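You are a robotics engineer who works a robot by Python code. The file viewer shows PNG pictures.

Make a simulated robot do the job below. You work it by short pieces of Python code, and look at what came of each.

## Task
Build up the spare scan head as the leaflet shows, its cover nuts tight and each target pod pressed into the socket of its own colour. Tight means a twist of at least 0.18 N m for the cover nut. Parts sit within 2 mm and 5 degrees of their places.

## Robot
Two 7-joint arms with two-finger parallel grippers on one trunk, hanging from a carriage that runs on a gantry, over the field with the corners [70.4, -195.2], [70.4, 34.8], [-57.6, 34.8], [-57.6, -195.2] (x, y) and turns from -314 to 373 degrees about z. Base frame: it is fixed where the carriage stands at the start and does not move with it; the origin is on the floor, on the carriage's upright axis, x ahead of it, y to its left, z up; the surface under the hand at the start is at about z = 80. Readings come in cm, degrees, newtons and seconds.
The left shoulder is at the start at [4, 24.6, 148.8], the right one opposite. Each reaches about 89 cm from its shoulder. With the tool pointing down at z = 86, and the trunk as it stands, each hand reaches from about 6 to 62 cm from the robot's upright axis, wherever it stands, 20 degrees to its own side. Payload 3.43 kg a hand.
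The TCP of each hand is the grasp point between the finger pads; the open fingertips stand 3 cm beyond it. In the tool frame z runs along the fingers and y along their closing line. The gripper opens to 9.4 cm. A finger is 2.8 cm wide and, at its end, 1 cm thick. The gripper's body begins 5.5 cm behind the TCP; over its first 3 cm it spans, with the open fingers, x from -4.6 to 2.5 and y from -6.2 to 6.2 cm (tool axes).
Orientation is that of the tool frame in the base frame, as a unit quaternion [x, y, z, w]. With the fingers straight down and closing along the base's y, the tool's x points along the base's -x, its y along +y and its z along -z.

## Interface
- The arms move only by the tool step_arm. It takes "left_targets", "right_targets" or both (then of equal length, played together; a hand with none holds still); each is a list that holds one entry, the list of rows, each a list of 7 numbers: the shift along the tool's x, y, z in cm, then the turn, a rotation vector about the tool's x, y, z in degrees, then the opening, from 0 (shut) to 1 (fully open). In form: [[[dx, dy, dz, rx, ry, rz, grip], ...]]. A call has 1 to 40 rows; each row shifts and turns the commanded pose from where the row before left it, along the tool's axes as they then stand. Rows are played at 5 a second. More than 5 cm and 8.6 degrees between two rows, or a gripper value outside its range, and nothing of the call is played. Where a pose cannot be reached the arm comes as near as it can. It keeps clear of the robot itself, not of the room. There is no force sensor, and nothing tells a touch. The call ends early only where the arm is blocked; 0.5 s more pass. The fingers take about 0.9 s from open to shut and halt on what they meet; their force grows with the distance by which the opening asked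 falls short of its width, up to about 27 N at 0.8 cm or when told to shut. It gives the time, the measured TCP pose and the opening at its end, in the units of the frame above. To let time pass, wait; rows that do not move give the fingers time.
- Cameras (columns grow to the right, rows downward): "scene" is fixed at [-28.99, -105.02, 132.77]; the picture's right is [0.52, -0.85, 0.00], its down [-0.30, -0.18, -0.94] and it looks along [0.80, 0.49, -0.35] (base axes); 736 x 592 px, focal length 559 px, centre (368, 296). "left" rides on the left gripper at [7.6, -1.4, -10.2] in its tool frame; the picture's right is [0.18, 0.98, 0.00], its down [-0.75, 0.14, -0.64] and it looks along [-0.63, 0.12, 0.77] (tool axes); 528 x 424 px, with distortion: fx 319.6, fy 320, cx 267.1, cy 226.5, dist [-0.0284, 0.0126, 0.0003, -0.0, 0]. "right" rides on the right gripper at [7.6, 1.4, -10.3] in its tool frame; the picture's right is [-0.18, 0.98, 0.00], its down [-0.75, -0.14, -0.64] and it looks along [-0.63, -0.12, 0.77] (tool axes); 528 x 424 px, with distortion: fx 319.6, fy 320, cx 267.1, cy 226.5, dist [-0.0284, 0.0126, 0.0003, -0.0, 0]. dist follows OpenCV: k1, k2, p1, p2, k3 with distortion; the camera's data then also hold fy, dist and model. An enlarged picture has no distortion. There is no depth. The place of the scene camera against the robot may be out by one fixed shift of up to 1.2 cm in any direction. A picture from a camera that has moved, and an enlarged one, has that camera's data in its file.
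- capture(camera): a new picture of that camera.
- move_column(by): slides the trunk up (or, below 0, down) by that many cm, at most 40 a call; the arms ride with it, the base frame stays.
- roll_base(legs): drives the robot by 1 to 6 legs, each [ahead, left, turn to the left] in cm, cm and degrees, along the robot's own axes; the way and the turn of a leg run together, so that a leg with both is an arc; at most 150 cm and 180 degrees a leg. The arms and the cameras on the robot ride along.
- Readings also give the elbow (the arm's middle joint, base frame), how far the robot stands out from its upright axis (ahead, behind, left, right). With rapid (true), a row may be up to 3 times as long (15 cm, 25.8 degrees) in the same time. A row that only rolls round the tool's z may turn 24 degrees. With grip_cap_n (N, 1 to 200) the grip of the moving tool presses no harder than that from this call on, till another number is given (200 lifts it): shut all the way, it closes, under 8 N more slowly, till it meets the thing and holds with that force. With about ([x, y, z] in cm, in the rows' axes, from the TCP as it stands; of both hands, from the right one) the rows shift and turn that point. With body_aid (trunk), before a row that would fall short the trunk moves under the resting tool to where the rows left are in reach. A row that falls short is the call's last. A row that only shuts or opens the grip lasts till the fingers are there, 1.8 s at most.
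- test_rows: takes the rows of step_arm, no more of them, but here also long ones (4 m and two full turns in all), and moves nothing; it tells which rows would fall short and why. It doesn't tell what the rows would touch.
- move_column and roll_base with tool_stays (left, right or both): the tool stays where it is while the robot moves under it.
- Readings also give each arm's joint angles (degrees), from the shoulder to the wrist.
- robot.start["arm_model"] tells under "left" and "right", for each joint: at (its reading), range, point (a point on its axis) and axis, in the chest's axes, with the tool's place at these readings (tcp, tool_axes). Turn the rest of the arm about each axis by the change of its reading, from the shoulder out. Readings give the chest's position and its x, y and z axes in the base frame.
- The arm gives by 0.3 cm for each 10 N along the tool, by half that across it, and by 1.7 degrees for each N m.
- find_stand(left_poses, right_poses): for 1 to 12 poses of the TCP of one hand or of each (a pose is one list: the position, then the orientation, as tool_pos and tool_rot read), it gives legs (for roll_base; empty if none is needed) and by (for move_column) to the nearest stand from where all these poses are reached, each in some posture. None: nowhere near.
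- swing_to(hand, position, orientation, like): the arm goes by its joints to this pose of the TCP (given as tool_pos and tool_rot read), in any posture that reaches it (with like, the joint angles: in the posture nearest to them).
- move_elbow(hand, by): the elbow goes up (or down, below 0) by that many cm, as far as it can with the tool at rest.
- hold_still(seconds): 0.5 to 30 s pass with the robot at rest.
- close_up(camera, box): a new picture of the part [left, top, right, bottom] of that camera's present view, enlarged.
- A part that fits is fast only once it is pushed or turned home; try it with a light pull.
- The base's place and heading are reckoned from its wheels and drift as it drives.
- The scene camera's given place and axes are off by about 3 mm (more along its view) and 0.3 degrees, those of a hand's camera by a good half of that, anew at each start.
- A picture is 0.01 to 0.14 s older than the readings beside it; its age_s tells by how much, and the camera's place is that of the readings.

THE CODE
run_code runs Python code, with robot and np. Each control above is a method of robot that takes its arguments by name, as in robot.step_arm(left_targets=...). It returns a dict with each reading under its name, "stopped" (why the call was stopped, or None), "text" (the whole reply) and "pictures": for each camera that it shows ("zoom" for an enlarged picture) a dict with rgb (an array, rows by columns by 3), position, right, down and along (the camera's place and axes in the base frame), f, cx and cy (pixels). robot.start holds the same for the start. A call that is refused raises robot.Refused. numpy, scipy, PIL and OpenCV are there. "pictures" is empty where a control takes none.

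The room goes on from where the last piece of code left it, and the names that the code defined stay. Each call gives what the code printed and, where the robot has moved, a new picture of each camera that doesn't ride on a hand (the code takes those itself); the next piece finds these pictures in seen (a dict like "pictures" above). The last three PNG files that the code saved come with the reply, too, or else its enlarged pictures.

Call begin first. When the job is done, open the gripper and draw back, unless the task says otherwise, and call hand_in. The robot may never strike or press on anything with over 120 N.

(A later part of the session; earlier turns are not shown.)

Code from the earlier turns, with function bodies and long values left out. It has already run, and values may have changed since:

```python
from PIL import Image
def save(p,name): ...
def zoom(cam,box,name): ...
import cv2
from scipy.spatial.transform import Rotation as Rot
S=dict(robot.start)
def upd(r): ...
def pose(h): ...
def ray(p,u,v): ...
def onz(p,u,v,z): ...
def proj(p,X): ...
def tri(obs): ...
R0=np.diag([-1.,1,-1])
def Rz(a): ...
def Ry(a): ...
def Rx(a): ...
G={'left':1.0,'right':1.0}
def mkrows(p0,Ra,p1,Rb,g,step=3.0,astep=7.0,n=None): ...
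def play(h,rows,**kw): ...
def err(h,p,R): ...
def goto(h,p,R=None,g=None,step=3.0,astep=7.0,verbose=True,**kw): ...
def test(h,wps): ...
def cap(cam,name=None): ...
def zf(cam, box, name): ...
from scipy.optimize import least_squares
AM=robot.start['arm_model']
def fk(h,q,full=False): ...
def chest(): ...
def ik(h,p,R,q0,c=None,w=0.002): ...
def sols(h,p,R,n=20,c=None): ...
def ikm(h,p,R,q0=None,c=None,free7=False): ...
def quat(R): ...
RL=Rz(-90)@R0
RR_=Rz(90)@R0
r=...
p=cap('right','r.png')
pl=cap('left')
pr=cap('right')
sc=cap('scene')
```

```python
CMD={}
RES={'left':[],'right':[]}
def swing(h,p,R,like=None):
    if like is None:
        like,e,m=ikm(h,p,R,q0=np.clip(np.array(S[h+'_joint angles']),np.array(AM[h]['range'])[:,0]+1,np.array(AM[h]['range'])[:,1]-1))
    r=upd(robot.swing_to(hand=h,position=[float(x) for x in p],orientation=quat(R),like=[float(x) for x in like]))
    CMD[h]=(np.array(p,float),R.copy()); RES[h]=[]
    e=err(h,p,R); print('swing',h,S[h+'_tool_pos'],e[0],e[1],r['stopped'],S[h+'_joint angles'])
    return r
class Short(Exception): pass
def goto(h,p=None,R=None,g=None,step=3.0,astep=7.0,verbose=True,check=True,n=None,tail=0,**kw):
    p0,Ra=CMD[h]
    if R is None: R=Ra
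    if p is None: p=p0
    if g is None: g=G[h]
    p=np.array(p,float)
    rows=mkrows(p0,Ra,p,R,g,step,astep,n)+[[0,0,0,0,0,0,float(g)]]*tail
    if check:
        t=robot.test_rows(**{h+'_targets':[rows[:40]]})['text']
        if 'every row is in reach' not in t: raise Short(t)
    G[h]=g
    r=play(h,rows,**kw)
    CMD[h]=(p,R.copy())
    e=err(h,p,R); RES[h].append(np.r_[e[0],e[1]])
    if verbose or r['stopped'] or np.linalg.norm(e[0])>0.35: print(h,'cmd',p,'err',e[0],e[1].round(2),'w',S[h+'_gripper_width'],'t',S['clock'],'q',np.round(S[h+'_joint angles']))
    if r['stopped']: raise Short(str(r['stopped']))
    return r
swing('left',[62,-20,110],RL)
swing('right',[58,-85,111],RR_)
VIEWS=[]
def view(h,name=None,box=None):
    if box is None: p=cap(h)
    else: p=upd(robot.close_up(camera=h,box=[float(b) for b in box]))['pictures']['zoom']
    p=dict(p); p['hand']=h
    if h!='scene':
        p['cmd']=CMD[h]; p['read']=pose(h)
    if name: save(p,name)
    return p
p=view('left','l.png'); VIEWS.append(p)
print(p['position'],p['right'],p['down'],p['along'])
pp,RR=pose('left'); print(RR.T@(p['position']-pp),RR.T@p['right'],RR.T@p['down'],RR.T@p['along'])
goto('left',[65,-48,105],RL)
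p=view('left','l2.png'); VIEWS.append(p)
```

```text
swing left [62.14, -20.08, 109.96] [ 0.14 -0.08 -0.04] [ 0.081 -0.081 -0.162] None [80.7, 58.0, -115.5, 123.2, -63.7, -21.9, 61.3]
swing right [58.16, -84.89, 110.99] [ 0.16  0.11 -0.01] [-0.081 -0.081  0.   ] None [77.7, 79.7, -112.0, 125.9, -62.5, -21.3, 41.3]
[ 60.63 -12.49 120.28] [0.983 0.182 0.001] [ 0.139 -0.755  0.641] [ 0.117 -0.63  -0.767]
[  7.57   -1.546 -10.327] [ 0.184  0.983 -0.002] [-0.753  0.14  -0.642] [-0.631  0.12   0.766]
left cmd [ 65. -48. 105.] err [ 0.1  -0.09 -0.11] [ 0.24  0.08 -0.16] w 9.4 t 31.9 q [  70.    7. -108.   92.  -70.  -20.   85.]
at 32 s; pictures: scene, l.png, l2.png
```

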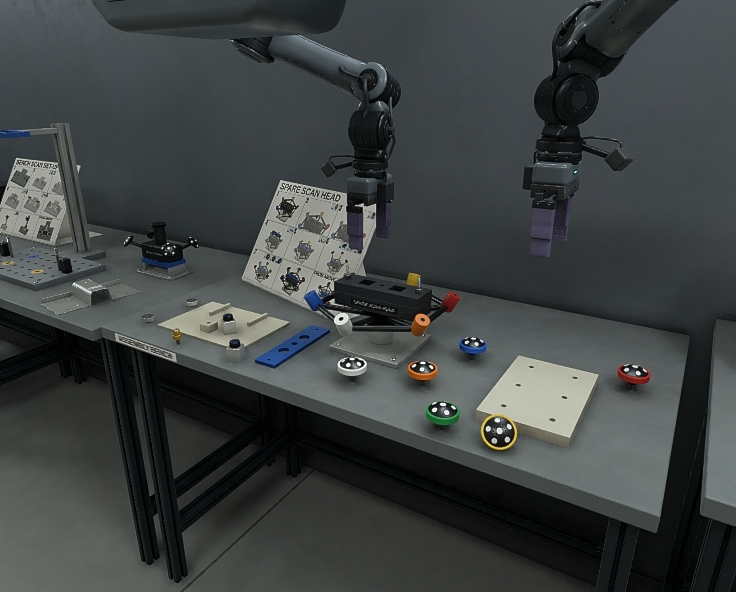

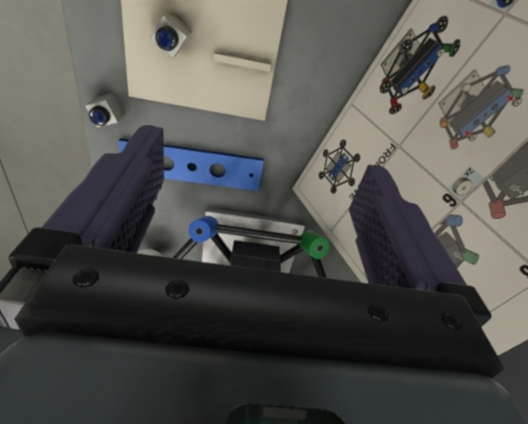

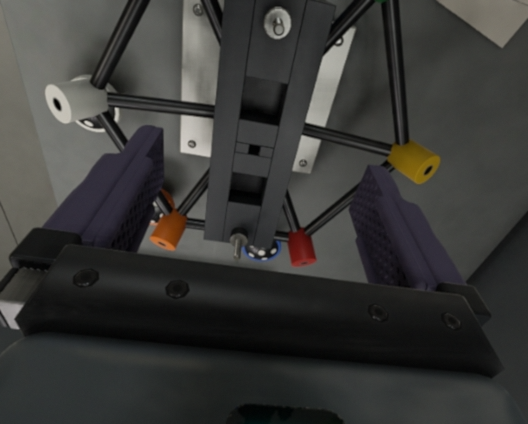

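```python
p=view('left','z1.png',[190,60,340,215])
p=view('left','z2.png',[30,55,150,151])
p=view('left','z3.png',[230,0,330,80])
```

```text
at 32 s; pictures: z1.png, z2.png, z3.png
```

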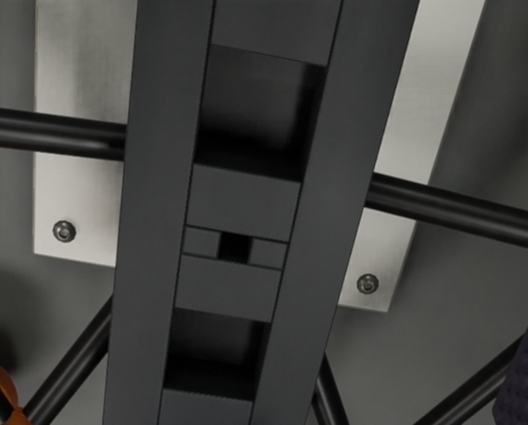

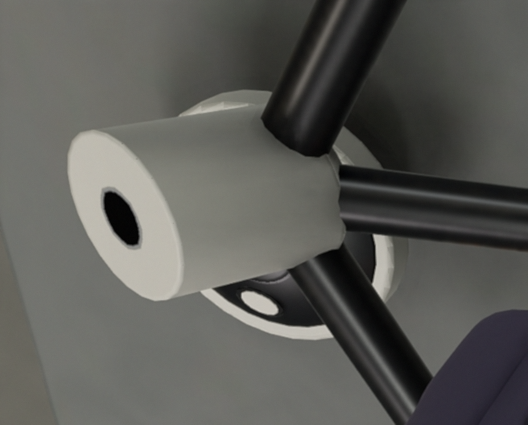

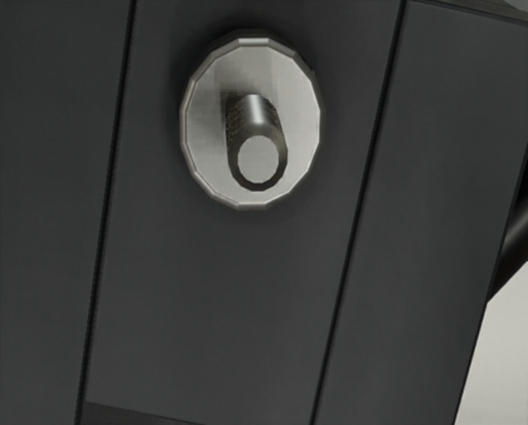

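```python
from matplotlib.path import Path as _P
```

```text
Traceback (most recent call last):
  File "code20", line 2, in <module>
    from matplotlib.path import Path as _P
ModuleNotFoundError: No module named 'matplotlib'
at 32 s; pictures: none, as the robot has not moved
```

```python
GM={'left':np.array([(0,290),(5,250),(95,148),(138,120),(170,122),(170,200),(146,250),(358,274),(343,210),(365,158),(394,161),(475,280),(528,340),(528,424),(0,424)],np.float32),
    'right':np.array([(0,345),(45,280),(125,180),(140,162),(164,160),(184,215),(165,285),(392,253),(364,190),(365,120),(398,120),(440,155),(500,228),(528,240),(528,424),(0,424)],np.float32)}
def visible(h,u,v,m=6):
    return m<u<528-m and m<v<424-m and cv2.pointPolygonTest(GM[h],(float(u),float(v)),True)<-m
HC=np.array([64.9,-50.8,0])
FE={}
for n,a in dict(yellow=0,green=60,blue=120,white=180,orange=240,red=300).items():
    FE[n]=HC+[15.2*np.cos(np.radians(a)),15.2*np.sin(np.radians(a)),91.5]
FE['mid']=HC+[0,0,93.3]
def darkblob(rgb,uv,maxd=120,amin=150,amax=20000,ths=(25,35,45,60)):
    g=cv2.GaussianBlur(rgb.max(2).astype(np.float32),(0,0),1.0)
    best=None
    for th in ths:
        nl,lab,st,ce=cv2.connectedComponentsWithStats((g<th).astype(np.uint8))
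        for i in range(1,nl):
            a=st[i,4]
            if a<amin or a>amax: continue
            x,y,w,hh=st[i,:4]
            if x==0 or y==0 or x+w>=g.shape[1] or y+hh>=g.shape[0]: continue
            d=np.linalg.norm(ce[i]-uv)
            if d>maxd: continue
            m=(lab==i).astype(np.uint8)
            c=max(cv2.findContours(m,cv2.RETR_EXTERNAL,cv2.CHAIN_APPROX_NONE)[0],key=len)
            sol=a/max(cv2.contourArea(cv2.convexHull(c)),1)
            if sol<0.92: continue
            ring=(cv2.dilate(m,np.ones((11,11),np.uint8))-cv2.dilate(m,np.ones((5,5),np.uint8)))>0
            inner=np.median(g[m>0]); outer=np.median(g[ring])
            if outer<inner*1.8+8: continue
            if best is None or d<best[0]-3:
                mm=(g<(inner+outer)/2)&(cv2.dilate(m,np.ones((9,9),np.uint8))>0)
                ys,xs=np.nonzero(mm); best=(d,np.array([xs.mean(),ys.mean()]),len(xs))
    return best
def zoomat(h,X,half=44,name=None,full=None):
    if full is None: full=view(h)
    u,v=proj(full,X)[0]
    W,H=(736,592) if h=='scene' else (528,424)
    hh=half*H/W
    u=np.clip(u,half,W-half); v=np.clip(v,hh,H-hh)
    return view(h,name,[round(u-half),round(v-hh),round(u+half),round(v+hh)])
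def sheet(ims,name,cols=4,sz=(264,212)):
    rows=(len(ims)+cols-1)//cols
    o=np.zeros((rows*sz[1],cols*sz[0],3),np.uint8)
    for i,im in enumerate(ims):
        o[(i//cols)*sz[1]:(i//cols+1)*sz[1],(i%cols)*sz[0]:(i%cols+1)*sz[0]]=cv2.resize(im,sz,interpolation=cv2.INTER_AREA)
    Image.fromarray(o).save(name)
OBS=[]
VID=[0]
def survey(h,names=None,ims=None):
    full=view(h); VID[0]+=1; full['vid']=VID[0]; VIEWS.append(full)
    got=[]
    for n in (names or FE):
        u,v=proj(full,FE[n])[0]
        if (FE[n]-full['position'])@full['along']<3 or not visible(h,u,v): continue
        z=zoomat(h,FE[n],full=full); z['vid']=VID[0]
        uv=proj(z,FE[n])[0]
        b=darkblob(z['rgb'],uv,ths=(15,22,30,45,60))
        im=z['rgb'].copy(); cv2.drawMarker(im,tuple(int(x) for x in uv),(0,255,255),cv2.MARKER_CROSS,14,2)
        if b is not None:
            cv2.drawMarker(im,tuple(int(x) for x in b[1]),(255,0,255),cv2.MARKER_TILTED_CROSS,14,2)
            OBS.append(dict(n=n,p=z,uv=b[1],area=b[2])); got.append(n)
        cv2.putText(im,f"{VID[0]} {n} {len(OBS)-1 if b is not None else '-'}",(5,35),0,1.2,(255,255,0),2)
        if ims is not None: ims.append(im)
    print(VID[0],got)
ims=[];survey('left',ims=ims); sheet(ims,'s.png')
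z=OBS[0]['p']; print({k:v for k,v in z.items() if k!='rgb'}); print({k:v for k,v in VIEWS[-1].items() if k!='rgb'})
```

```text
1 ['yellow', 'white', 'orange', 'red', 'mid']
{'position': array([ 63.6 , -40.52, 115.29]), 'right': array([ 0.983,  0.182, -0.001]), 'down': array([ 0.14 , -0.756,  0.64 ]), 'along': array([ 0.116, -0.629, -0.769]), 'f': 1873.3, 'cx': -747.1, 'cy': 573.4, 'age_s': 0.103, 'hand': 'left', 'cmd': (array([ 65., -48., 105.]), array([[-0.,  1.,  0.],
       [ 1.,  0.,  0.],
       [ 0.,  0., -1.]])), 'read': (array([ 65.1 , -48.09, 104.89]), array([[ 0.003,  1.   , -0.001],
       [ 1.   , -0.003,  0.004],
       [ 0.004, -0.001, -1.   ]])), 'vid': 1}
{'position': array([ 63.6 , -40.52, 115.29]), 'right': array([ 0.983,  0.182, -0.001]), 'down': array([ 0.14 , -0.756,  0.64 ]), 'along': array([ 0.116, -0.629, -0.769]), 'f': 319.6, 'cx': 267.1, 'cy': 226.5, 'fy': 320.0, 'dist': array([-0.028,  0.013,  0.   , -0.   ,  0.   ]), 'model': 'radial', 'age_s': 0.103, 'hand': 'left', 'cmd': (array([ 65., -48., 105.]), array([[-0.,  1.,  0.],
       [ 1.,  0.,  0.],
       [ 0.,  0., -1.]])), 'read': (array([ 65.1 , -48.09, 104.89]), array([[ 0.003,  1.   , -0.001],
       [ 1.   , -0.003,  0.004],
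       [ 0.004, -0.001, -1.   ]])), 'vid': 1}
at 32 s; pictures: s.png
```

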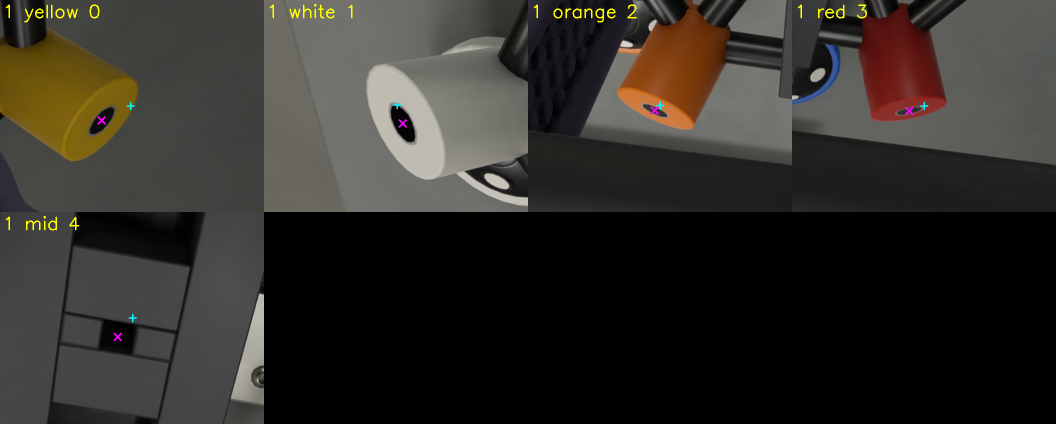

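```python
def Rt(yaw,tx=0,ty=0): return Rx(tx)@Ry(ty)@Rz(yaw)@R0
plan=[([65,-53,111],Rt(-90)),([63,-42,106],Rt(-90)),([66,-50,108],Rt(-45)),([67,-48,111],Rt(-25)),([63,-50,108],Rt(-135)),([61,-50,108],Rt(-180)),([64,-48,108],Rt(-225)),([65,-47,108],Rt(-270))]
ims=[]
for p,R in plan:
    try:
        goto('left',p,R,astep=8); survey('left',ims=ims)
    except Short as ex: print('skip',p,ex)
sheet(ims,'s.png',cols=7,sz=(176,141))
```

```text
left cmd [ 65. -53. 111.] err [ 0.05 -0.06 -0.01] [ 0.08 -0.08 -0.16] w 9.4 t 32.9 q [  81.   -1. -110.   93.  -71.  -11.   94.]
2 ['yellow', 'white', 'orange', 'red', 'mid']
left cmd [ 63. -42. 106.] err [0.   0.02 0.05] [ 0.    0.   -0.16] w 9.4 t 34.3 q [  78.   15. -117.  106.  -64.  -20.   89.]
3 ['green', 'blue', 'mid']
left cmd [ 66. -50. 108.] err [ 0.06 -0.06  0.01] [0.28 0.38 0.08] w 9.4 t 35.8 q [  75.    4. -108.   92.  -72.  -16.  133.]
4 ['green', 'orange', 'red', 'mid']
left cmd [ 67. -48. 111.] err [ 0.05  0.08 -0.06] [-0.02 -0.11  0.29] w 9.4 t 36.9 q [  78.    9. -106.   97.  -74.  -14.  154.]
5 ['yellow', 'green', 'mid']
left cmd [ 63. -50. 108.] err [-0.07 -0.01  0.18] [ 0.21  0.09 -0.33] w 9.4 t 40.1 q [  87.   -2. -123.  100.  -58.   -8.   55.]
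6 ['orange', 'red', 'mid']
left cmd [ 61. -50. 108.] err [ 0.04  0.   -0.06] [ 0.23  0.   -0.11] w 9.4 t 41.8 q [  90.   -5. -128.  103.  -53.   -8.   16.]
7 ['blue', 'white', 'orange']
left cmd [ 64. -48. 108.] err [-0.06  0.06  0.03] [ 0.06 -0.15  0.23] w 9.4 t 43.6 q [  89.    0. -126.  102.  -54.   -8.  -36.]
8 ['green', 'blue', 'orange']
left cmd [ 65. -47. 108.] err [ 0.13  0.1  -0.06] [ 0.   -0.16 -0.  ] w 9.4 t 45.3 q [  91.    1. -128.  102.  -52.   -6.  -82.]
9 ['blue', 'white']
at 45 s; pictures: scene, s.png
```

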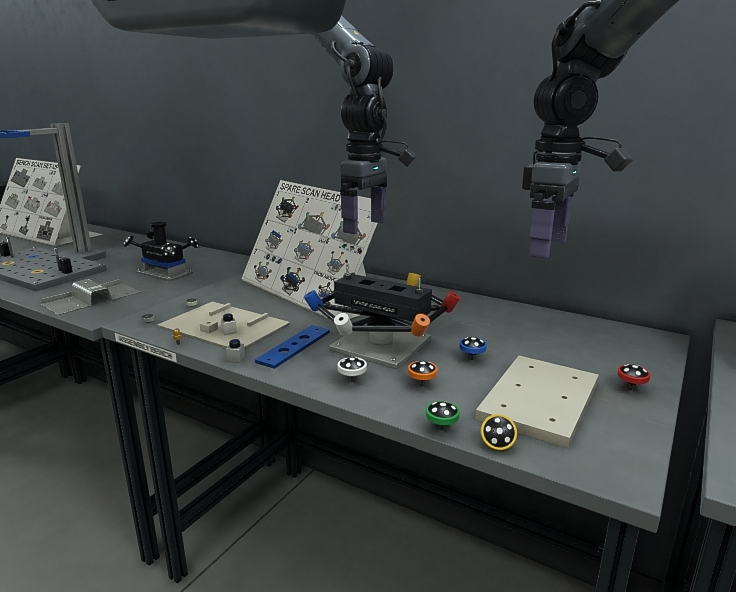

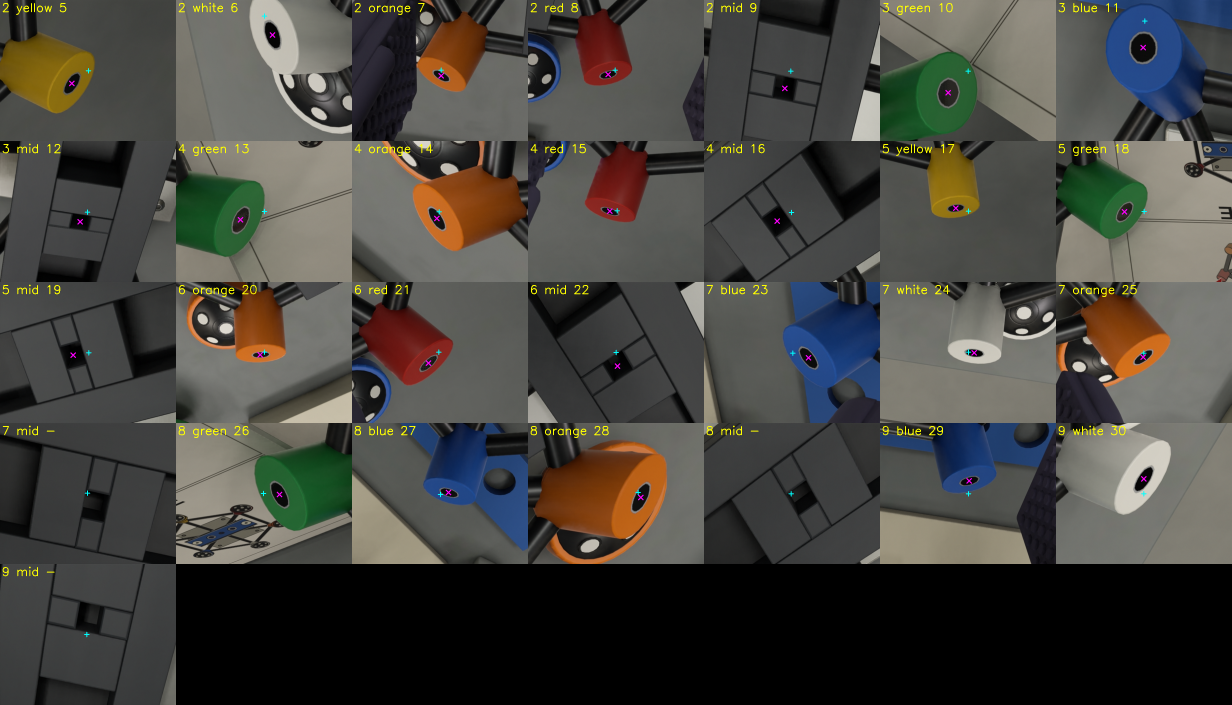

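```python
plan=[([65,-45,118],Rt(-270)),([62,-50,118],Rt(-180)),([64,-52,120],Rt(-90)),([64,-45,112],Rt(-90,tx=-20)),([64,-50,112],Rt(-90,tx=-25)),([62,-48,112],Rt(-90,ty=-18)),([66,-48,112],Rt(-90,ty=15)),([65,-46,110],Rt(-90,tx=12))]
ims=[]
for p,R in plan:
    try:
        goto('left',p,R,astep=8); survey('left',ims=ims)
    except Short as ex: print('skip',p,ex)
sheet(ims,'s.png',cols=7,sz=(176,141))
```

```text
left cmd [ 65. -45. 118.] err [-0.03 -0.06  0.25] [-0.08 -0.24 -0.  ] w 9.4 t 46.6 q [ 103.    8. -121.  114.  -58.   -0.  -77.]
10 ['green', 'blue', 'white']
left cmd [ 62. -50. 118.] err [-0.02 -0.05 -0.08] [-0.11  0.11  0.11] w 9.4 t 49.4 q [  93.    3. -111.  111.  -70.   -4.   17.]
11 ['blue', 'white', 'orange']
left cmd [ 64. -52. 120.] err [-0.07  0.14  0.07] [-0.08 -0.24 -0.16] w 9.4 t 52.3 q [  98.    0. -110.  107.  -69.    2.  106.]
12 ['yellow', 'white', 'orange', 'red', 'mid']
left cmd [ 64. -45. 112.] err [ 0.03 -0.09  0.01] [ 0.05 -0.25 -0.04] w 9.4 t 53.6 q [  86.   26. -119.  116.  -42.  -15.   82.]
13 ['yellow', 'white', 'mid']
left cmd [ 64. -50. 112.] err [ 0.08 -0.1   0.13] [ 0.09 -0.1  -0.06] w 9.4 t 54.4 q [  83.   21. -117.  112.  -38.  -15.   82.]
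14 ['yellow', 'orange', 'red']
left cmd [ 62. -48. 112.] err [0.07 0.12 0.06] [ 0.09 -0.14 -0.07] w 9.4 t 55.7 q [  87.   -2. -120.  114.  -72.  -31.  117.]
15 ['yellow', 'white', 'red', 'mid']
left cmd [ 66. -48. 112.] err [-0.02 -0.09  0.14] [-0.26  0.19 -0.13] w 9.4 t 57.2 q [  86.    6. -114.   92.  -66.   10.   86.]
16 ['yellow', 'white', 'orange', 'red', 'mid']
left cmd [ 65. -46. 110.] err [ 0.01 -0.13  0.18] [ 0.1  -0.08 -0.01] w 9.4 t 58.3 q [  86.   -2. -120.   96.  -73.   -5.   99.]
17 ['green', 'white', 'mid']
at 58 s; pictures: scene, s.png
```

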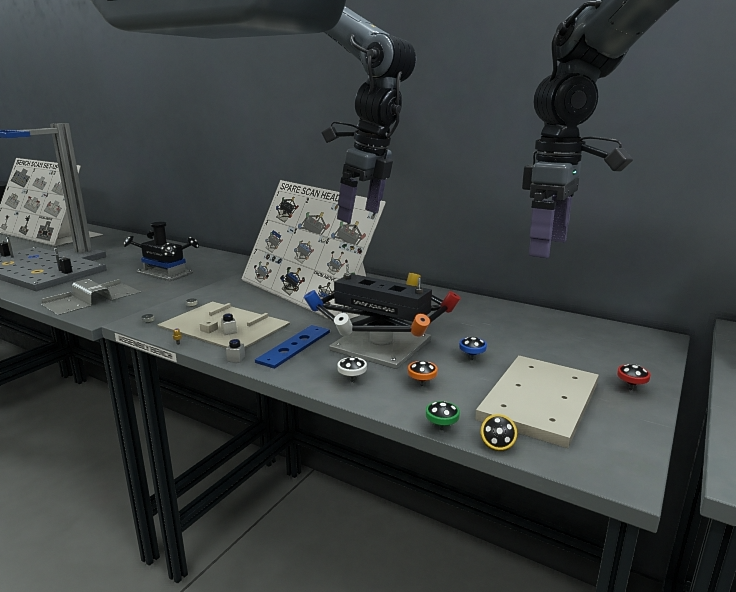

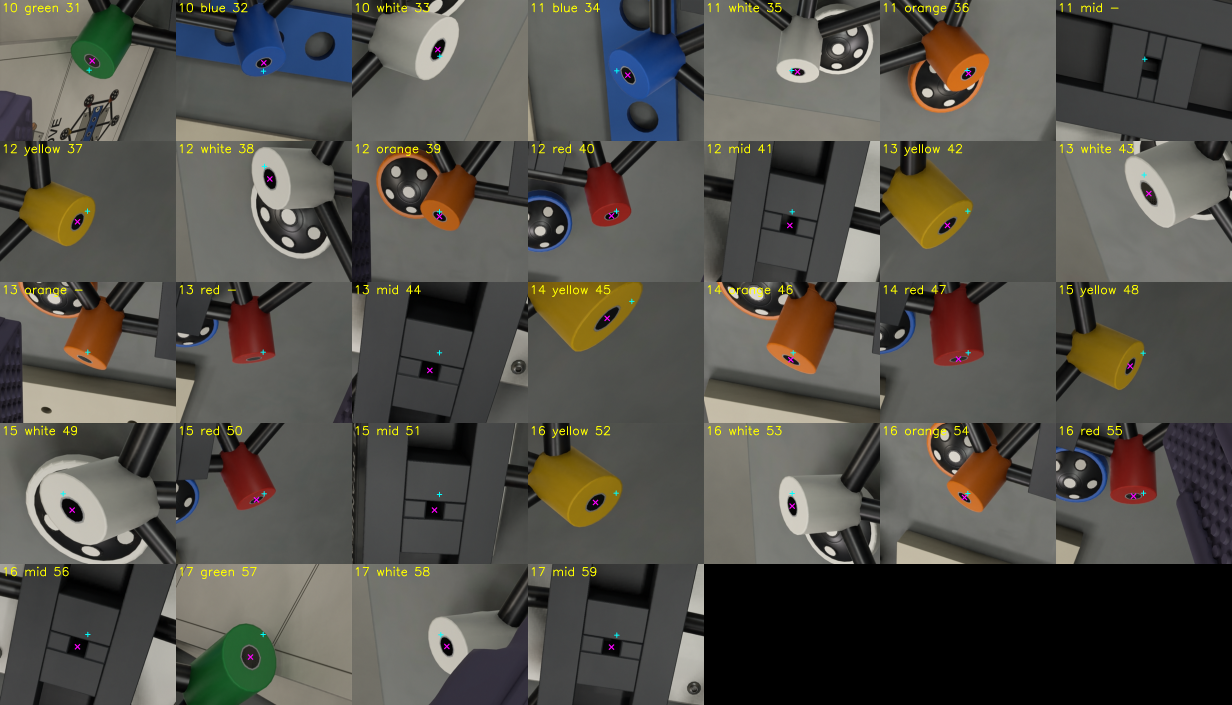

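```python
def camM(p):
    M=np.array([p['right'],p['down'],p['along']],float).T
    U,_,Vt=np.linalg.svd(M); return U@Vt
def nominal(h):
    vs=[v for v in VIEWS if v['hand']==h]
    t=np.array([v['read'][1].T@(v['position']-v['read'][0]) for v in vs])
    Rm=Rot.from_matrix([v['read'][1].T@camM(v) for v in vs]).mean().as_matrix()
    print('nominal',t.mean(0),t.std(0)); return t.mean(0),Rm
MOUNT={}
NOM={'left':nominal('left')}
def ba(h,obs,use='cmd',pv=None,fix=None,verbose=True):
    names=sorted({o['n'] for o in obs}); vids=sorted({o['p']['vid'] for o in obs})
    t0,Rm0=NOM[h]
    def unpack(x):
        t=t0+x[:3]; Rm=Rm0@Rot.from_rotvec(np.radians(x[3:6])).as_matrix()
        P={n:FE[n]+x[6+3*i:9+3*i] for i,n in enumerate(names)}
        D={v:x[6+3*len(names)+6*i:][:6] for i,v in enumerate(vids)} if pv else None
        return t,Rm,P,D
    def f(x,raw=False):
        t,Rm,P,D=unpack(x); res=[]
        for o in obs:
            p=o['p']; tp,tR=p[use]
            if D: tp=tp+D[p['vid']][:3]; tR=Rot.from_rotvec(np.radians(D[p['vid']][3:])).as_matrix()@tR
            c=(tR@Rm).T@(P[o['n']]-tp-tR@t)
            xy=np.array([(o['uv'][0]-p['cx'])/p['f'],(o['uv'][1]-p['cy'])/p['f']])
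            res+=list((c[:2]/c[2]-xy)*c[2])
        if raw: return np.array(res).reshape(-1,2)
        res=np.array(res)/(0.012 if pv else 0.04)
        pri=[x[:3]/0.3,x[3:6]/0.4]
        if D: pri+=[np.r_[D[v][:3]/pv[0],D[v][3:]/pv[1]] for v in vids]
        return np.r_[res,np.concatenate(pri)]
    s=least_squares(f,np.zeros(6+3*len(names)+(6*len(vids) if pv else 0)),loss='soft_l1',f_scale=2)
    t,Rm,P,D=unpack(s.x); r=f(s.x,True)
    if verbose:
        cov=np.linalg.inv(s.jac.T@s.jac); sd=np.sqrt(np.diag(cov))
        print(use,'rms',r.std(),'max',np.abs(r).max(),'dt',s.x[:3],'drot',s.x[3:6],'sd',sd[:6])
        for n in names: print('  ',n,P[n])
        if D: print('view dev',np.array(list(D.values())).std(0))
    return t,Rm,P,D,r
a=ba('left',OBS,'cmd'); b=ba('left',OBS,'read'); c=ba('left',OBS,'cmd',pv=(0.03,0.08))
print(np.mean(RES['left'],0),np.std(RES['left'],0))
```

```text
nominal [  7.611  -1.446 -10.301] [0.117 0.085 0.071]
cmd rms 0.06503861192178753 max 0.19637601751395917 dt [ 0.139  0.08  -0.156] drot [ 0.131 -0.022  0.068] sd [0.051 0.052 0.048 0.082 0.098 0.066]
   blue [ 57.383 -38.221  91.448]
   green [ 72.315 -38.278  91.491]
   mid [ 64.753 -51.205  93.42 ]
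   orange [ 57.231 -64.212  91.397]
   red [ 72.139 -64.08   91.617]
   white [ 49.777 -51.157  91.414]
   yellow [ 79.706 -51.241  91.477]
read rms 0.07491725891331773 max 0.3639707073971419 dt [ 0.253  0.046 -0.401] drot [-0.004  0.297 -0.454] sd [0.052 0.055 0.053 0.084 0.1   0.067]
   blue [ 57.3   -38.256  91.635]
   green [ 72.265 -38.143  91.714]
   mid [ 64.814 -51.135  93.749]
   orange [ 57.354 -64.375  91.512]
   red [ 72.3   -63.963  91.905]
   white [ 49.774 -51.325  91.505]
   yellow [ 79.709 -51.003  91.852]
cmd rms 0.00825723010426392 max 0.03794372592924923 dt [ 0.109  0.113 -0.157] drot [ 0.101 -0.032  0.005] sd [0.033 0.041 0.073 0.058 0.101 0.1  ]
   blue [ 57.384 -38.267  91.621]
   green [ 72.264 -38.317  91.594]
   mid [ 64.777 -51.236  93.466]
   orange [ 57.281 -64.126  91.593]
   red [ 72.188 -64.134  91.636]
   white [ 49.902 -51.157  91.658]
   yellow [ 79.703 -51.267  91.552]
view dev [0.028 0.037 0.045 0.093 0.069 0.145]
[ 0.021 -0.013  0.043  0.052 -0.041 -0.041] [0.058 0.083 0.101 0.138 0.166 0.15 ]
at 58 s; pictures: none, as the robot has not moved
```

```python
t,Rm,P,D,r=c
MOUNT['left']=(t,Rm); FE.update(P); DV=dict(D)
print(t,Rm)
def cal(p,d=None):
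    if p['hand']=='scene': return p
    t,Rm=MOUNT[p['hand']]; tp,tR=p['cmd']
    if d is None: d=DV.get(p.get('vid'))
    if d is not None: tp=tp+d[:3]; tR=Rot.from_rotvec(np.radians(d[3:])).as_matrix()@tR
    q=dict(p); M=tR@Rm; q['position']=tp+tR@t; q['right'],q['down'],q['along']=M[:,0],M[:,1],M[:,2]; q['tool']=(tp,tR)
    return q
def ortho(p,cx,cy,z,wx,wy,res=0.02,grid=1.0,gain=1.0):
    # picture: up = +x, left = +y
    ny=int(wy/res); nx=int(wx/res)
    Y,X=np.meshgrid(cy+wy/2-(np.arange(ny))*res,cx+wx/2-(np.arange(nx))*res)
    uv=proj(p,np.stack([X.ravel(),Y.ravel(),np.full(X.size,z)],1)).astype(np.float32)
    im=cv2.remap(p['rgb'],uv[:,0].reshape(nx,ny),uv[:,1].reshape(nx,ny),cv2.INTER_CUBIC)
    im=np.clip(im.astype(float)*gain,0,255).astype(np.uint8)
    if grid:
        for x in np.arange(np.ceil((cx-wx/2)/grid)*grid,cx+wx/2,grid):
            i=int(round((cx+wx/2-x)/res)); cv2.line(im,(0,i),(12,i),(255,255,0),1); cv2.putText(im,f'{x:g}',(14,i+4),0,0.4,(255,255,0),1)
            for y in np.arange(np.ceil((cy-wy/2)/grid)*grid,cy+wy/2,grid):
                j=int(round((cy+wy/2-y)/res)); cv2.drawMarker(im,(j,i),(0,255,255),cv2.MARKER_CROSS,5,1)
        for y in np.arange(np.ceil((cy-wy/2)/grid)*grid,cy+wy/2,grid):
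            j=int(round((cy+wy/2-y)/res)); cv2.line(im,(j,0),(j,12),(255,255,0),1); cv2.putText(im,f'{y:g}',(j-12,24),0,0.4,(255,255,0),1)
    return im
def locate(h,names=None,pv=(0.05,0.12),show=None):
    # one survey and a pose correction from the known holes
    n0=len(OBS); ims=[]; survey(h,names,ims); obs=OBS[n0:]; vid=VID[0]
    if show: sheet(ims,show)
    def f(d):
        res=[]
        for o in obs:
            q=cal(o['p'],d); uv=proj(q,FE[o['n']])[0]; res+=list((uv-o['uv'])/q['f']*((FE[o['n']]-q['position'])@q['along'])/0.012)
        return np.r_[res,d[:3]/pv[0],d[3:]/pv[1]]
    s=least_squares(f,np.zeros(6),loss='soft_l1',f_scale=2); DV[vid]=s.x; print('dev',s.x,'res',(s.fun[:-6]*0.012))
    return vid
goto('left',[66,-52,108],Rt(-90))
vid=locate('left')
hv1=view('left','z1.png',[150,0,380,185]); hv1['vid']=vid
Image.fromarray(ortho(cal(hv1),64.8,-51.2,93.47,8,20,res=0.016,gain=2)).save('o1.png')
```

```text
[  7.72   -1.333 -10.458] [[ 0.184 -0.755 -0.63 ]
 [ 0.983  0.141  0.118]
 [ 0.    -0.641  0.768]]
left cmd [ 66. -52. 108.] err [ 0.04 -0.07  0.02] [-0.16 -0.   -0.  ] w 9.4 t 59.4 q [  83.   -2. -118.   92.  -62.   -8.   94.]
18 ['yellow', 'white', 'red', 'mid']
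dev [-0.033  0.014  0.131 -0.098  0.033 -0.058] res [-0.001 -0.008 -0.001 -0.007  0.002  0.011 -0.002  0.006]
at 59 s; pictures: scene, z1.png, o1.png
```

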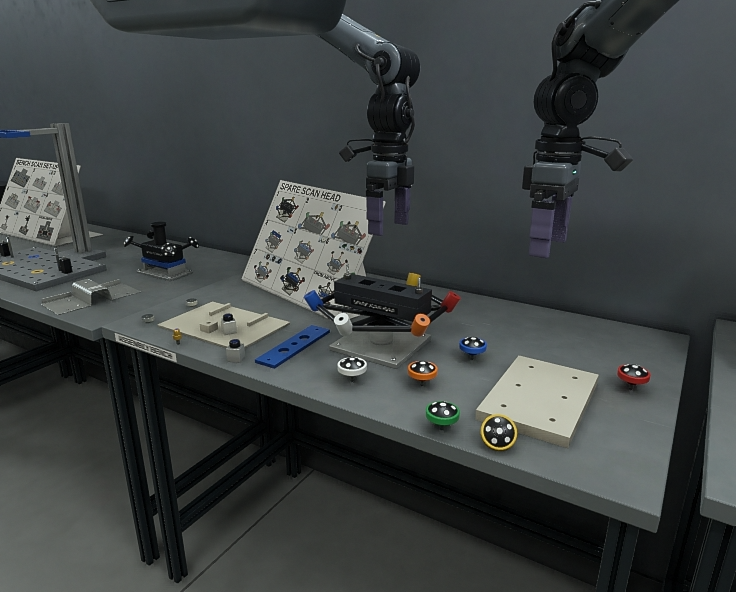

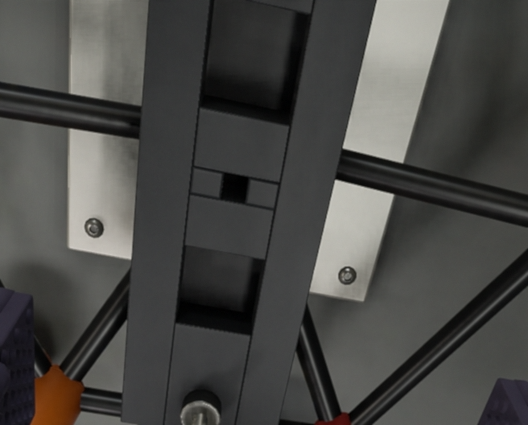

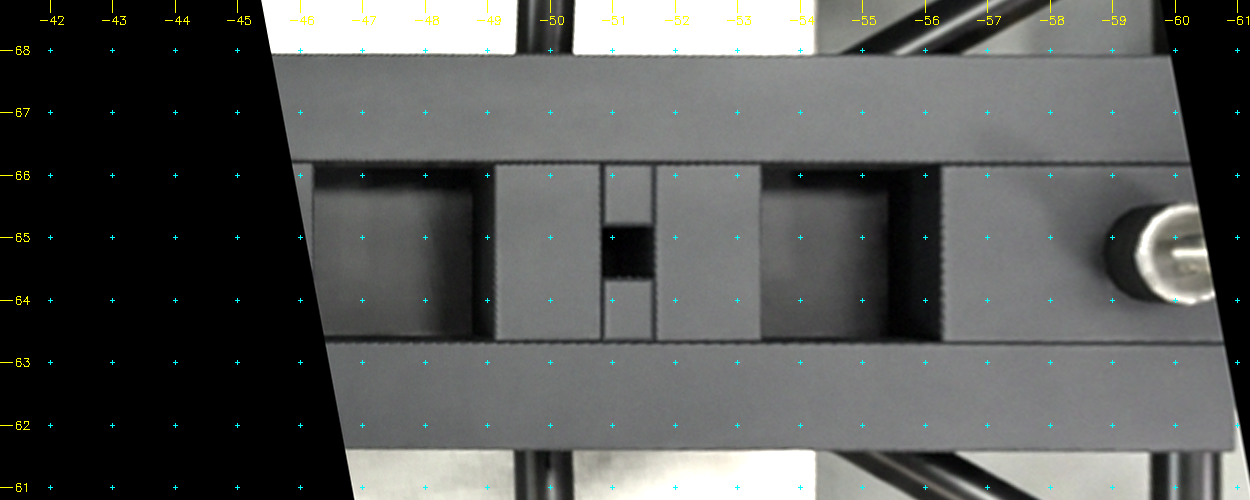

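```python
goto('left',[58,-30,108],Rt(-90))
goto('left',[46,-16,96],Rt(-90))
a0=view('left','l.png')
PIN=np.array([43.3,-12.5,82])
a1=zoomat('left',PIN,name='z1.png',full=a0)
goto('left',[44,-12,96],Rt(-180))
b0=view('left','l2.png')
b1=zoomat('left',PIN,name='z2.png',full=b0)
```

```text
left cmd [ 58. -30. 108.] err [ 0.16 -0.19  0.06] [-0.32 -0.16 -0.  ] w 9.4 t 61.5 q [  84.   35. -126.  125.  -58.  -26.   84.]
left cmd [ 46. -16.  96.] err [ 0.03 -0.01  0.  ] [-0.16 -0.   -0.  ] w 9.4 t 63.5 q [  52.   66. -125.  118.  -26.  -41.   32.]
left cmd [ 44. -12.  96.] err [-0.02  0.02  0.07] [-0.11 -0.    0.11] w 9.4 t 66.7 q [  47.   73. -122.  118.  -20.  -38.  -68.]
at 67 s; pictures: scene, z1.png, l2.png, z2.png
```

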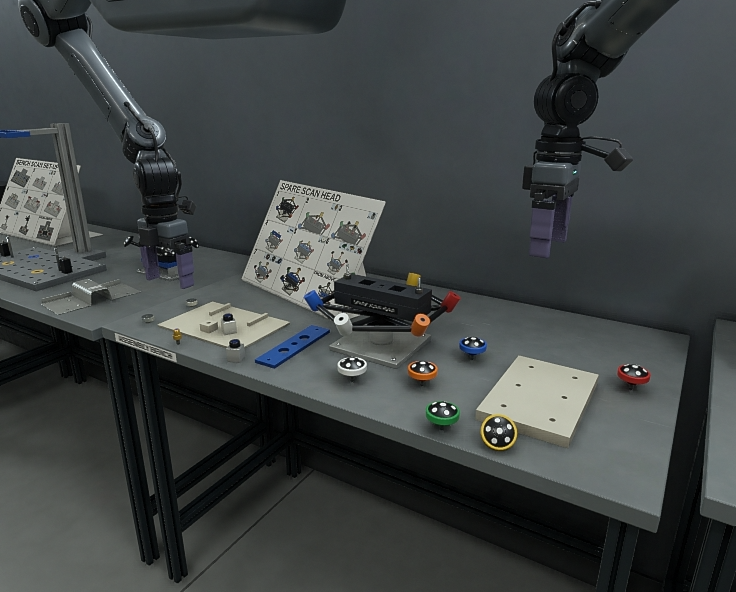

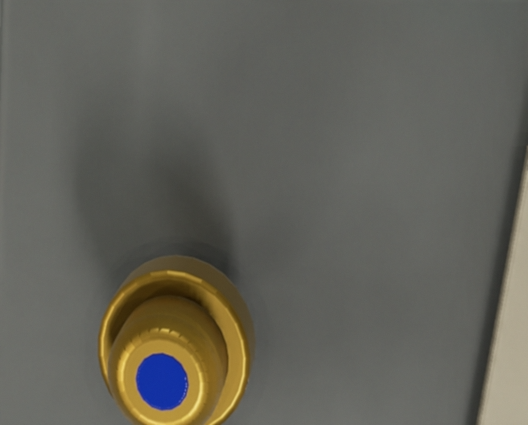

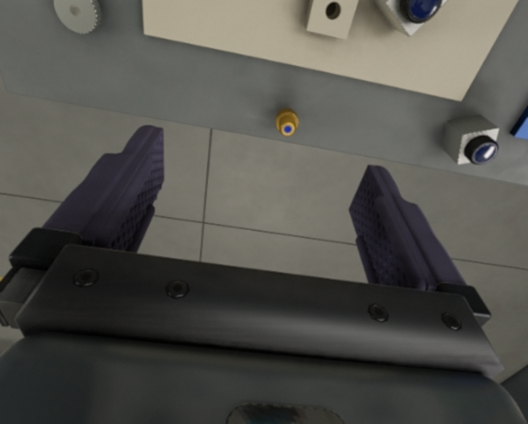

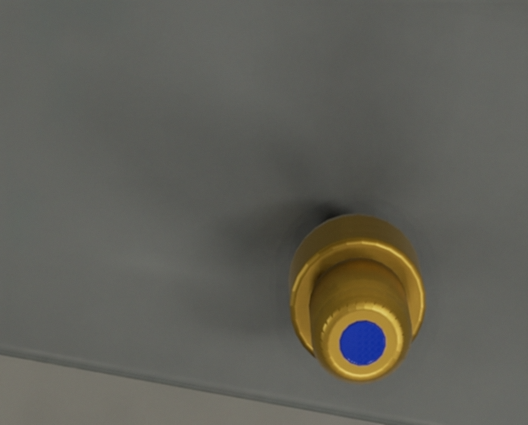

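```python
def bluedot(p):
    r=p['rgb'].astype(int); m=((r[...,2]-r[...,0]>50)&(r[...,2]>90)).astype(np.uint8)
    nl,lab,st,ce=cv2.connectedComponentsWithStats(m); i=1+np.argmax(st[1:,4]); return ce[i],st[i,4]
X,e=tri([(cal(p),*bluedot(p)[0]) for p in(a1,b1)]); print(X,e)
goto('left',[45,-6,95],Rt(-90))
c0_=view('left','l.png'); c1=zoomat('left',X,name='z1.png',full=c0_)
X,e=tri([(cal(p),*bluedot(p)[0]) for p in(a1,b1,c1)]); print(X,e); PINTOP=X
sz=zoomat('scene',X-[0,0,2],half=61,name='z2.png')
print({k:v for k,v in sz.items() if k!='rgb'})
```

```text
[ 42.535 -13.925  83.654] [0.009, 0.009]
left cmd [45. -6. 95.] err [ 0.17 -0.06  0.12] [-0.08 -0.08  0.32] w 9.4 t 69.7 q [  37.   79. -110.  111.  -20.  -29.   14.]
[ 42.493 -13.947  83.541] [0.035, 0.007, 0.029]
{'position': array([ -28.99, -105.02,  132.77]), 'right': array([ 0.524, -0.852,  0.   ]), 'down': array([-0.3  , -0.184, -0.936]), 'along': array([ 0.797,  0.49 , -0.352]), 'f': 3371.2, 'cx': 1502.2, 'cy': 24.5, 'age_s': 0.123, 'hand': 'scene'}
at 70 s; pictures: scene, l.png, z1.png, z2.png
```

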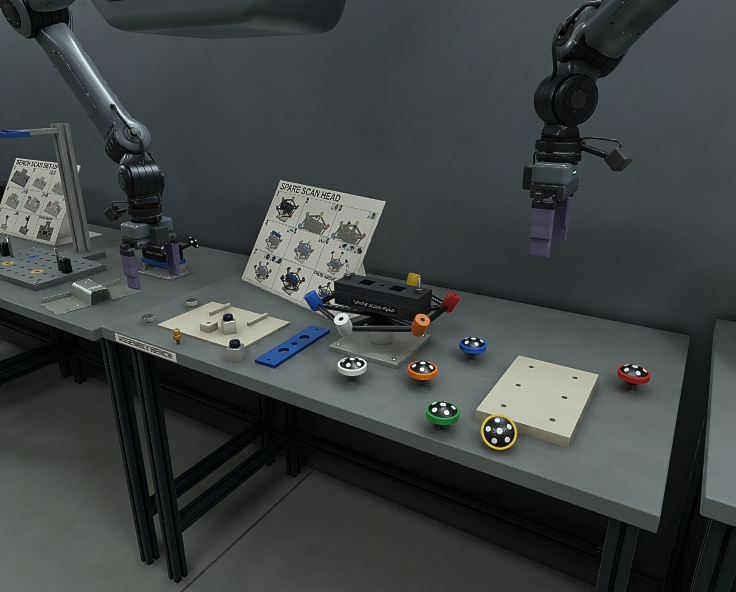

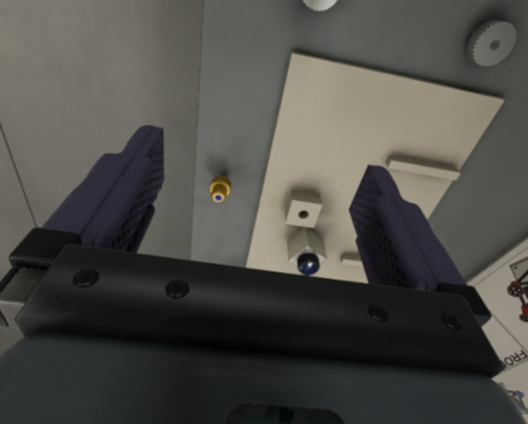

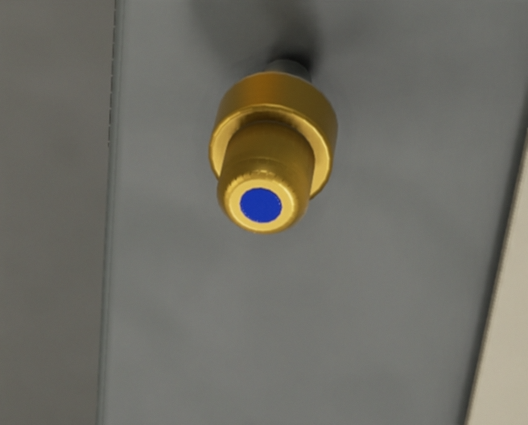

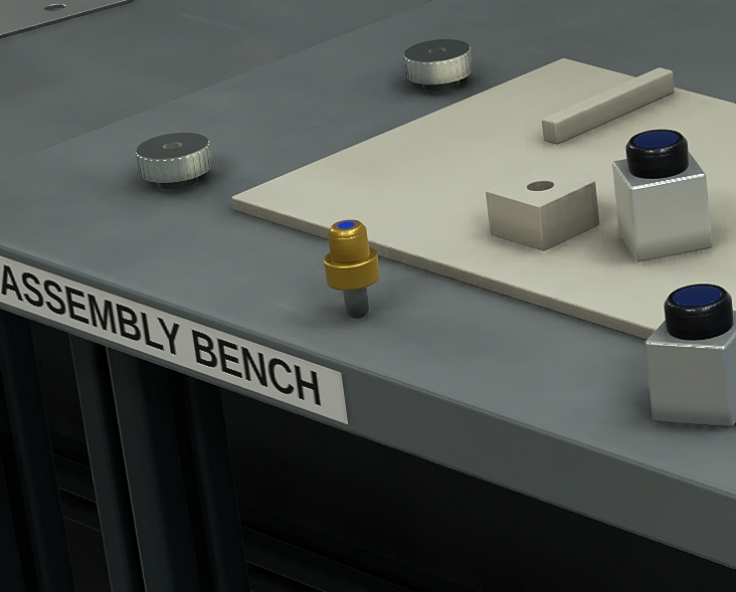

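```python
SOBS=[]
r_=sz['rgb'][205:245,325:370].astype(int); m=(r_[...,2]-r_[...,0]>50); ys,xs=np.nonzero(m); uv=np.array([xs.mean()+325,ys.mean()+205]); SOBS.append((sz,uv,PINTOP))
ims=[]
scf=view('scene')
for n in('blue','white','orange','red','mid'):
    z=zoomat('scene',FE[n],half=61,full=scf); uv=proj(z,FE[n])[0]
    b=darkblob(z['rgb'],uv,maxd=50,amin=40,amax=1000,ths=(15,22,30,45,60,80))
    im=z['rgb'].copy(); cv2.drawMarker(im,tuple(int(x) for x in uv),(0,255,255),cv2.MARKER_CROSS,8,1)
    print(n,uv,b)
    if b is not None:
        cv2.drawMarker(im,tuple(int(x) for x in b[1]),(255,0,255),cv2.MARKER_TILTED_CROSS,8,1); SOBS.append((z,b[1],FE[n]))
    ims.append(im[296-70:296+70,368-70:368+70]); globals()['sz_'+n]=z
sheet(ims,'s.png',cols=3,sz=(420,420))
```

```text
blue [367.419 298.586] None
white [369.808 297.673] (np.float64(25.22765234787254), array([356.254, 276.396]), 507)
orange [367.055 294.143] (np.float64(25.798417646561205), array([360.026, 269.194]), 500)
red [367.812 295.724] (np.float64(24.911383576384623), array([361.847, 271.508]), 118)
mid [367.309 295.305] (np.float64(29.46718862470967), array([356.106, 267.804]), 189)
at 70 s; pictures: s.png
```

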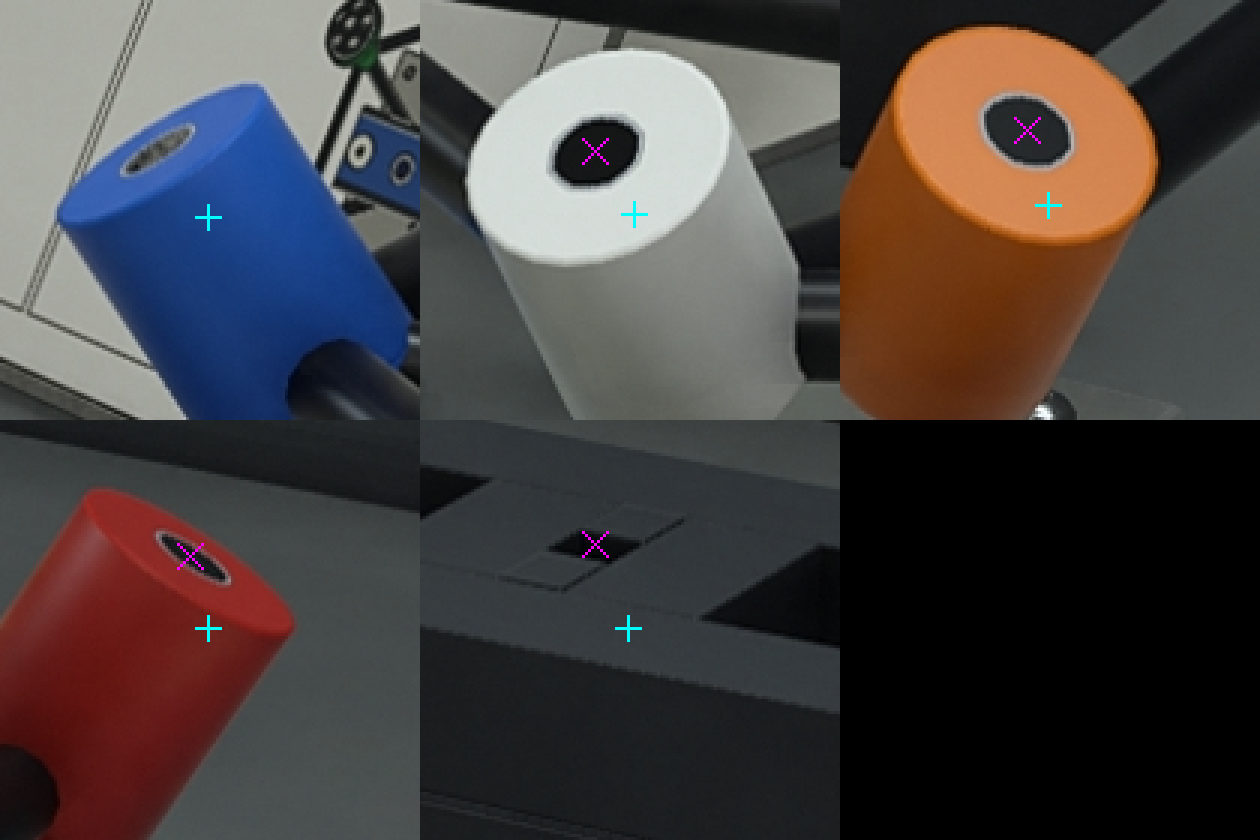

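```python
SOBS.append((sz_blue,np.array([298+158/3-0.33,226+151/3-0.33]),FE['blue']))
SCD=np.zeros(6)
def cals(p,d=None):
    if d is None: d=SCD
    q=dict(p); M=Rot.from_rotvec(np.radians(d[3:])).as_matrix()@camM(p)
    q['position']=np.array(p['position'])+d[:3]; q['right'],q['down'],q['along']=M[:,0],M[:,1],M[:,2]; return q
def fitscene(obs,prior=None):
    def f(d):
        res=[]
        for z,uv,X in obs: res+=list((proj(cals(z,d),X)[0]-uv)/z['f']*110/0.03)
        return np.r_[res,d[:3]/0.8,d[3:]/0.4]
    s=least_squares(f,np.zeros(6)); print(s.x,(s.fun[:-6]*0.03).reshape(-1,2).T); return s.x
SCD=fitscene(SOBS)
_cal=cal
def cal(p,d=None):
    return cals(p) if p['hand']=='scene' else _cal(p,d)
def circ(c,r,ax=(0,0,1),n=48):
    ax=np.array(ax,float); ax/=np.linalg.norm(ax); a=np.cross(ax,[0.3,0.9,0.1]); a/=np.linalg.norm(a); b=np.cross(ax,a)
    t=np.linspace(0,2*np.pi,n); return np.array(c)+r*(np.outer(np.cos(t),a)+np.outer(np.sin(t),b))
def overlay(p,curves,name=None,crop=None,scale=1,gain=1.0,col=(255,0,255),dots=True,raw=False):
    q=p if raw else cal(p); im=p['rgb']; o=np.zeros(2)
    if crop is not None:
        c=proj(q,crop[0])[0].round().astype(int); hw=crop[1]; x0=max(0,min(c[0]-hw,im.shape[1]-2*hw)); y0=max(0,min(c[1]-hw,im.shape[0]-2*hw)); im=im[y0:y0+2*hw,x0:x0+2*hw]; o=np.array([x0,y0])
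    im=cv2.resize(im,None,fx=scale,fy=scale,interpolation=cv2.INTER_CUBIC) if scale!=1 else im.copy()
    if gain!=1: im=(255*(im/255.)**(1/gain)).astype(np.uint8)
    for cv_ in curves:
        uv=(proj(q,cv_)-o+0.5)*scale-0.5
        if dots or len(uv)==1:
            for u,v in uv: cv2.circle(im,(int(u*16),int(v*16)),16,col,-1,cv2.LINE_AA,4)
        else: cv2.polylines(im,[(uv*16).astype(np.int32)],False,col,1,cv2.LINE_AA,4)
    if name: Image.fromarray(im).save(name)
    return im
def pinmodel(top,ax=(0,0,1)):
    ax=np.array(ax,float)
    return [circ(top-ax*d,r,ax,24) for d,r in((0,0.3),(0.15,0.7),(1.45,0.7),(1.45,0.95),(2.25,0.95),(3.5,0.39))]
i1=overlay(sz,pinmodel(PINTOP),crop=(PINTOP-[0,0,1.8],70),scale=5)
i2=overlay(c1,pinmodel(PINTOP),crop=(PINTOP-[0,0,1.8],140),scale=2.5)
Image.fromarray(np.hstack([i1,i2])).save('s.png')
```

```text
[ 1.02   0.205 -0.241 -0.172  0.459 -0.046] [[-0.049  0.004 -0.061 -0.016  0.027  0.1  ]
 [ 0.037 -0.048  0.046 -0.049  0.069 -0.054]]
at 70 s; pictures: s.png
```

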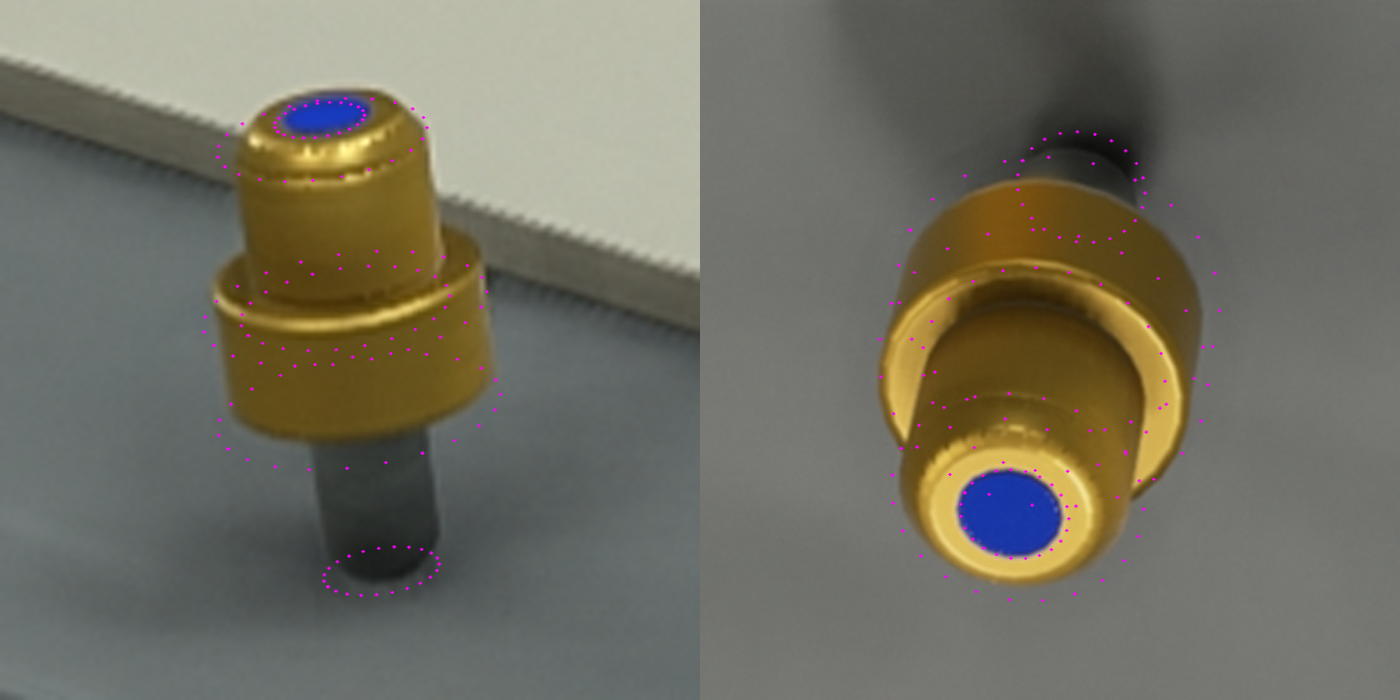

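```python
def pinmodel(top,ax=(0,0,1)):
    ax=np.array(ax,float)
    return [circ(top-ax*d,r,ax,24) for d,r in((0,0.28),(0.2,0.64),(1.25,0.64),(1.28,0.89),(2.02,0.89),(3.3,0.38),(3.45,0.26))]
def fingers(tp,tR,w):
    cs=[]
    for s in(-1,1):
        pts=np.array([[-1.4,s*w/2,0],[-1.4,s*w/2,3],[1.4,s*w/2,3],[1.4,s*w/2,0],[1.4,s*w/2,3],[1.4,s*(w/2+1),3],[-1.4,s*(w/2+1),3],[-1.4,s*w/2,3]])
        cs.append(tp+pts@tR.T)
    return cs
goto('left',[PINTOP[0],PINTOP[1],88.5],Rt(-90),g=3.0/9.4,tail=3)
f0=view('left'); tp,tR=CMD['left']
f1=view('left',None,[170,40,350,185]); s1=zoomat('scene',tp-[0,0,4],half=61)
w=S['left_gripper_width']
overlay(f1,fingers(tp,tR,w)+pinmodel(PINTOP),'z1.png',scale=2,dots=False,gain=1.3)
overlay(s1,fingers(tp,tR,w)+pinmodel(PINTOP),'z2.png',crop=(tp-[0,0,4],180),scale=2.5,dots=False,gain=1.3)
```

```text
left cmd [ 42.493 -13.947  88.5  ] err [-0.023 -0.143  0.1  ] [-0.08 -0.08 -0.24] w 3.02 t 71.2 q [  33.   62. -115.  104.  -13.  -37.   19.]
at 71 s; pictures: scene, z1.png, z2.png
```

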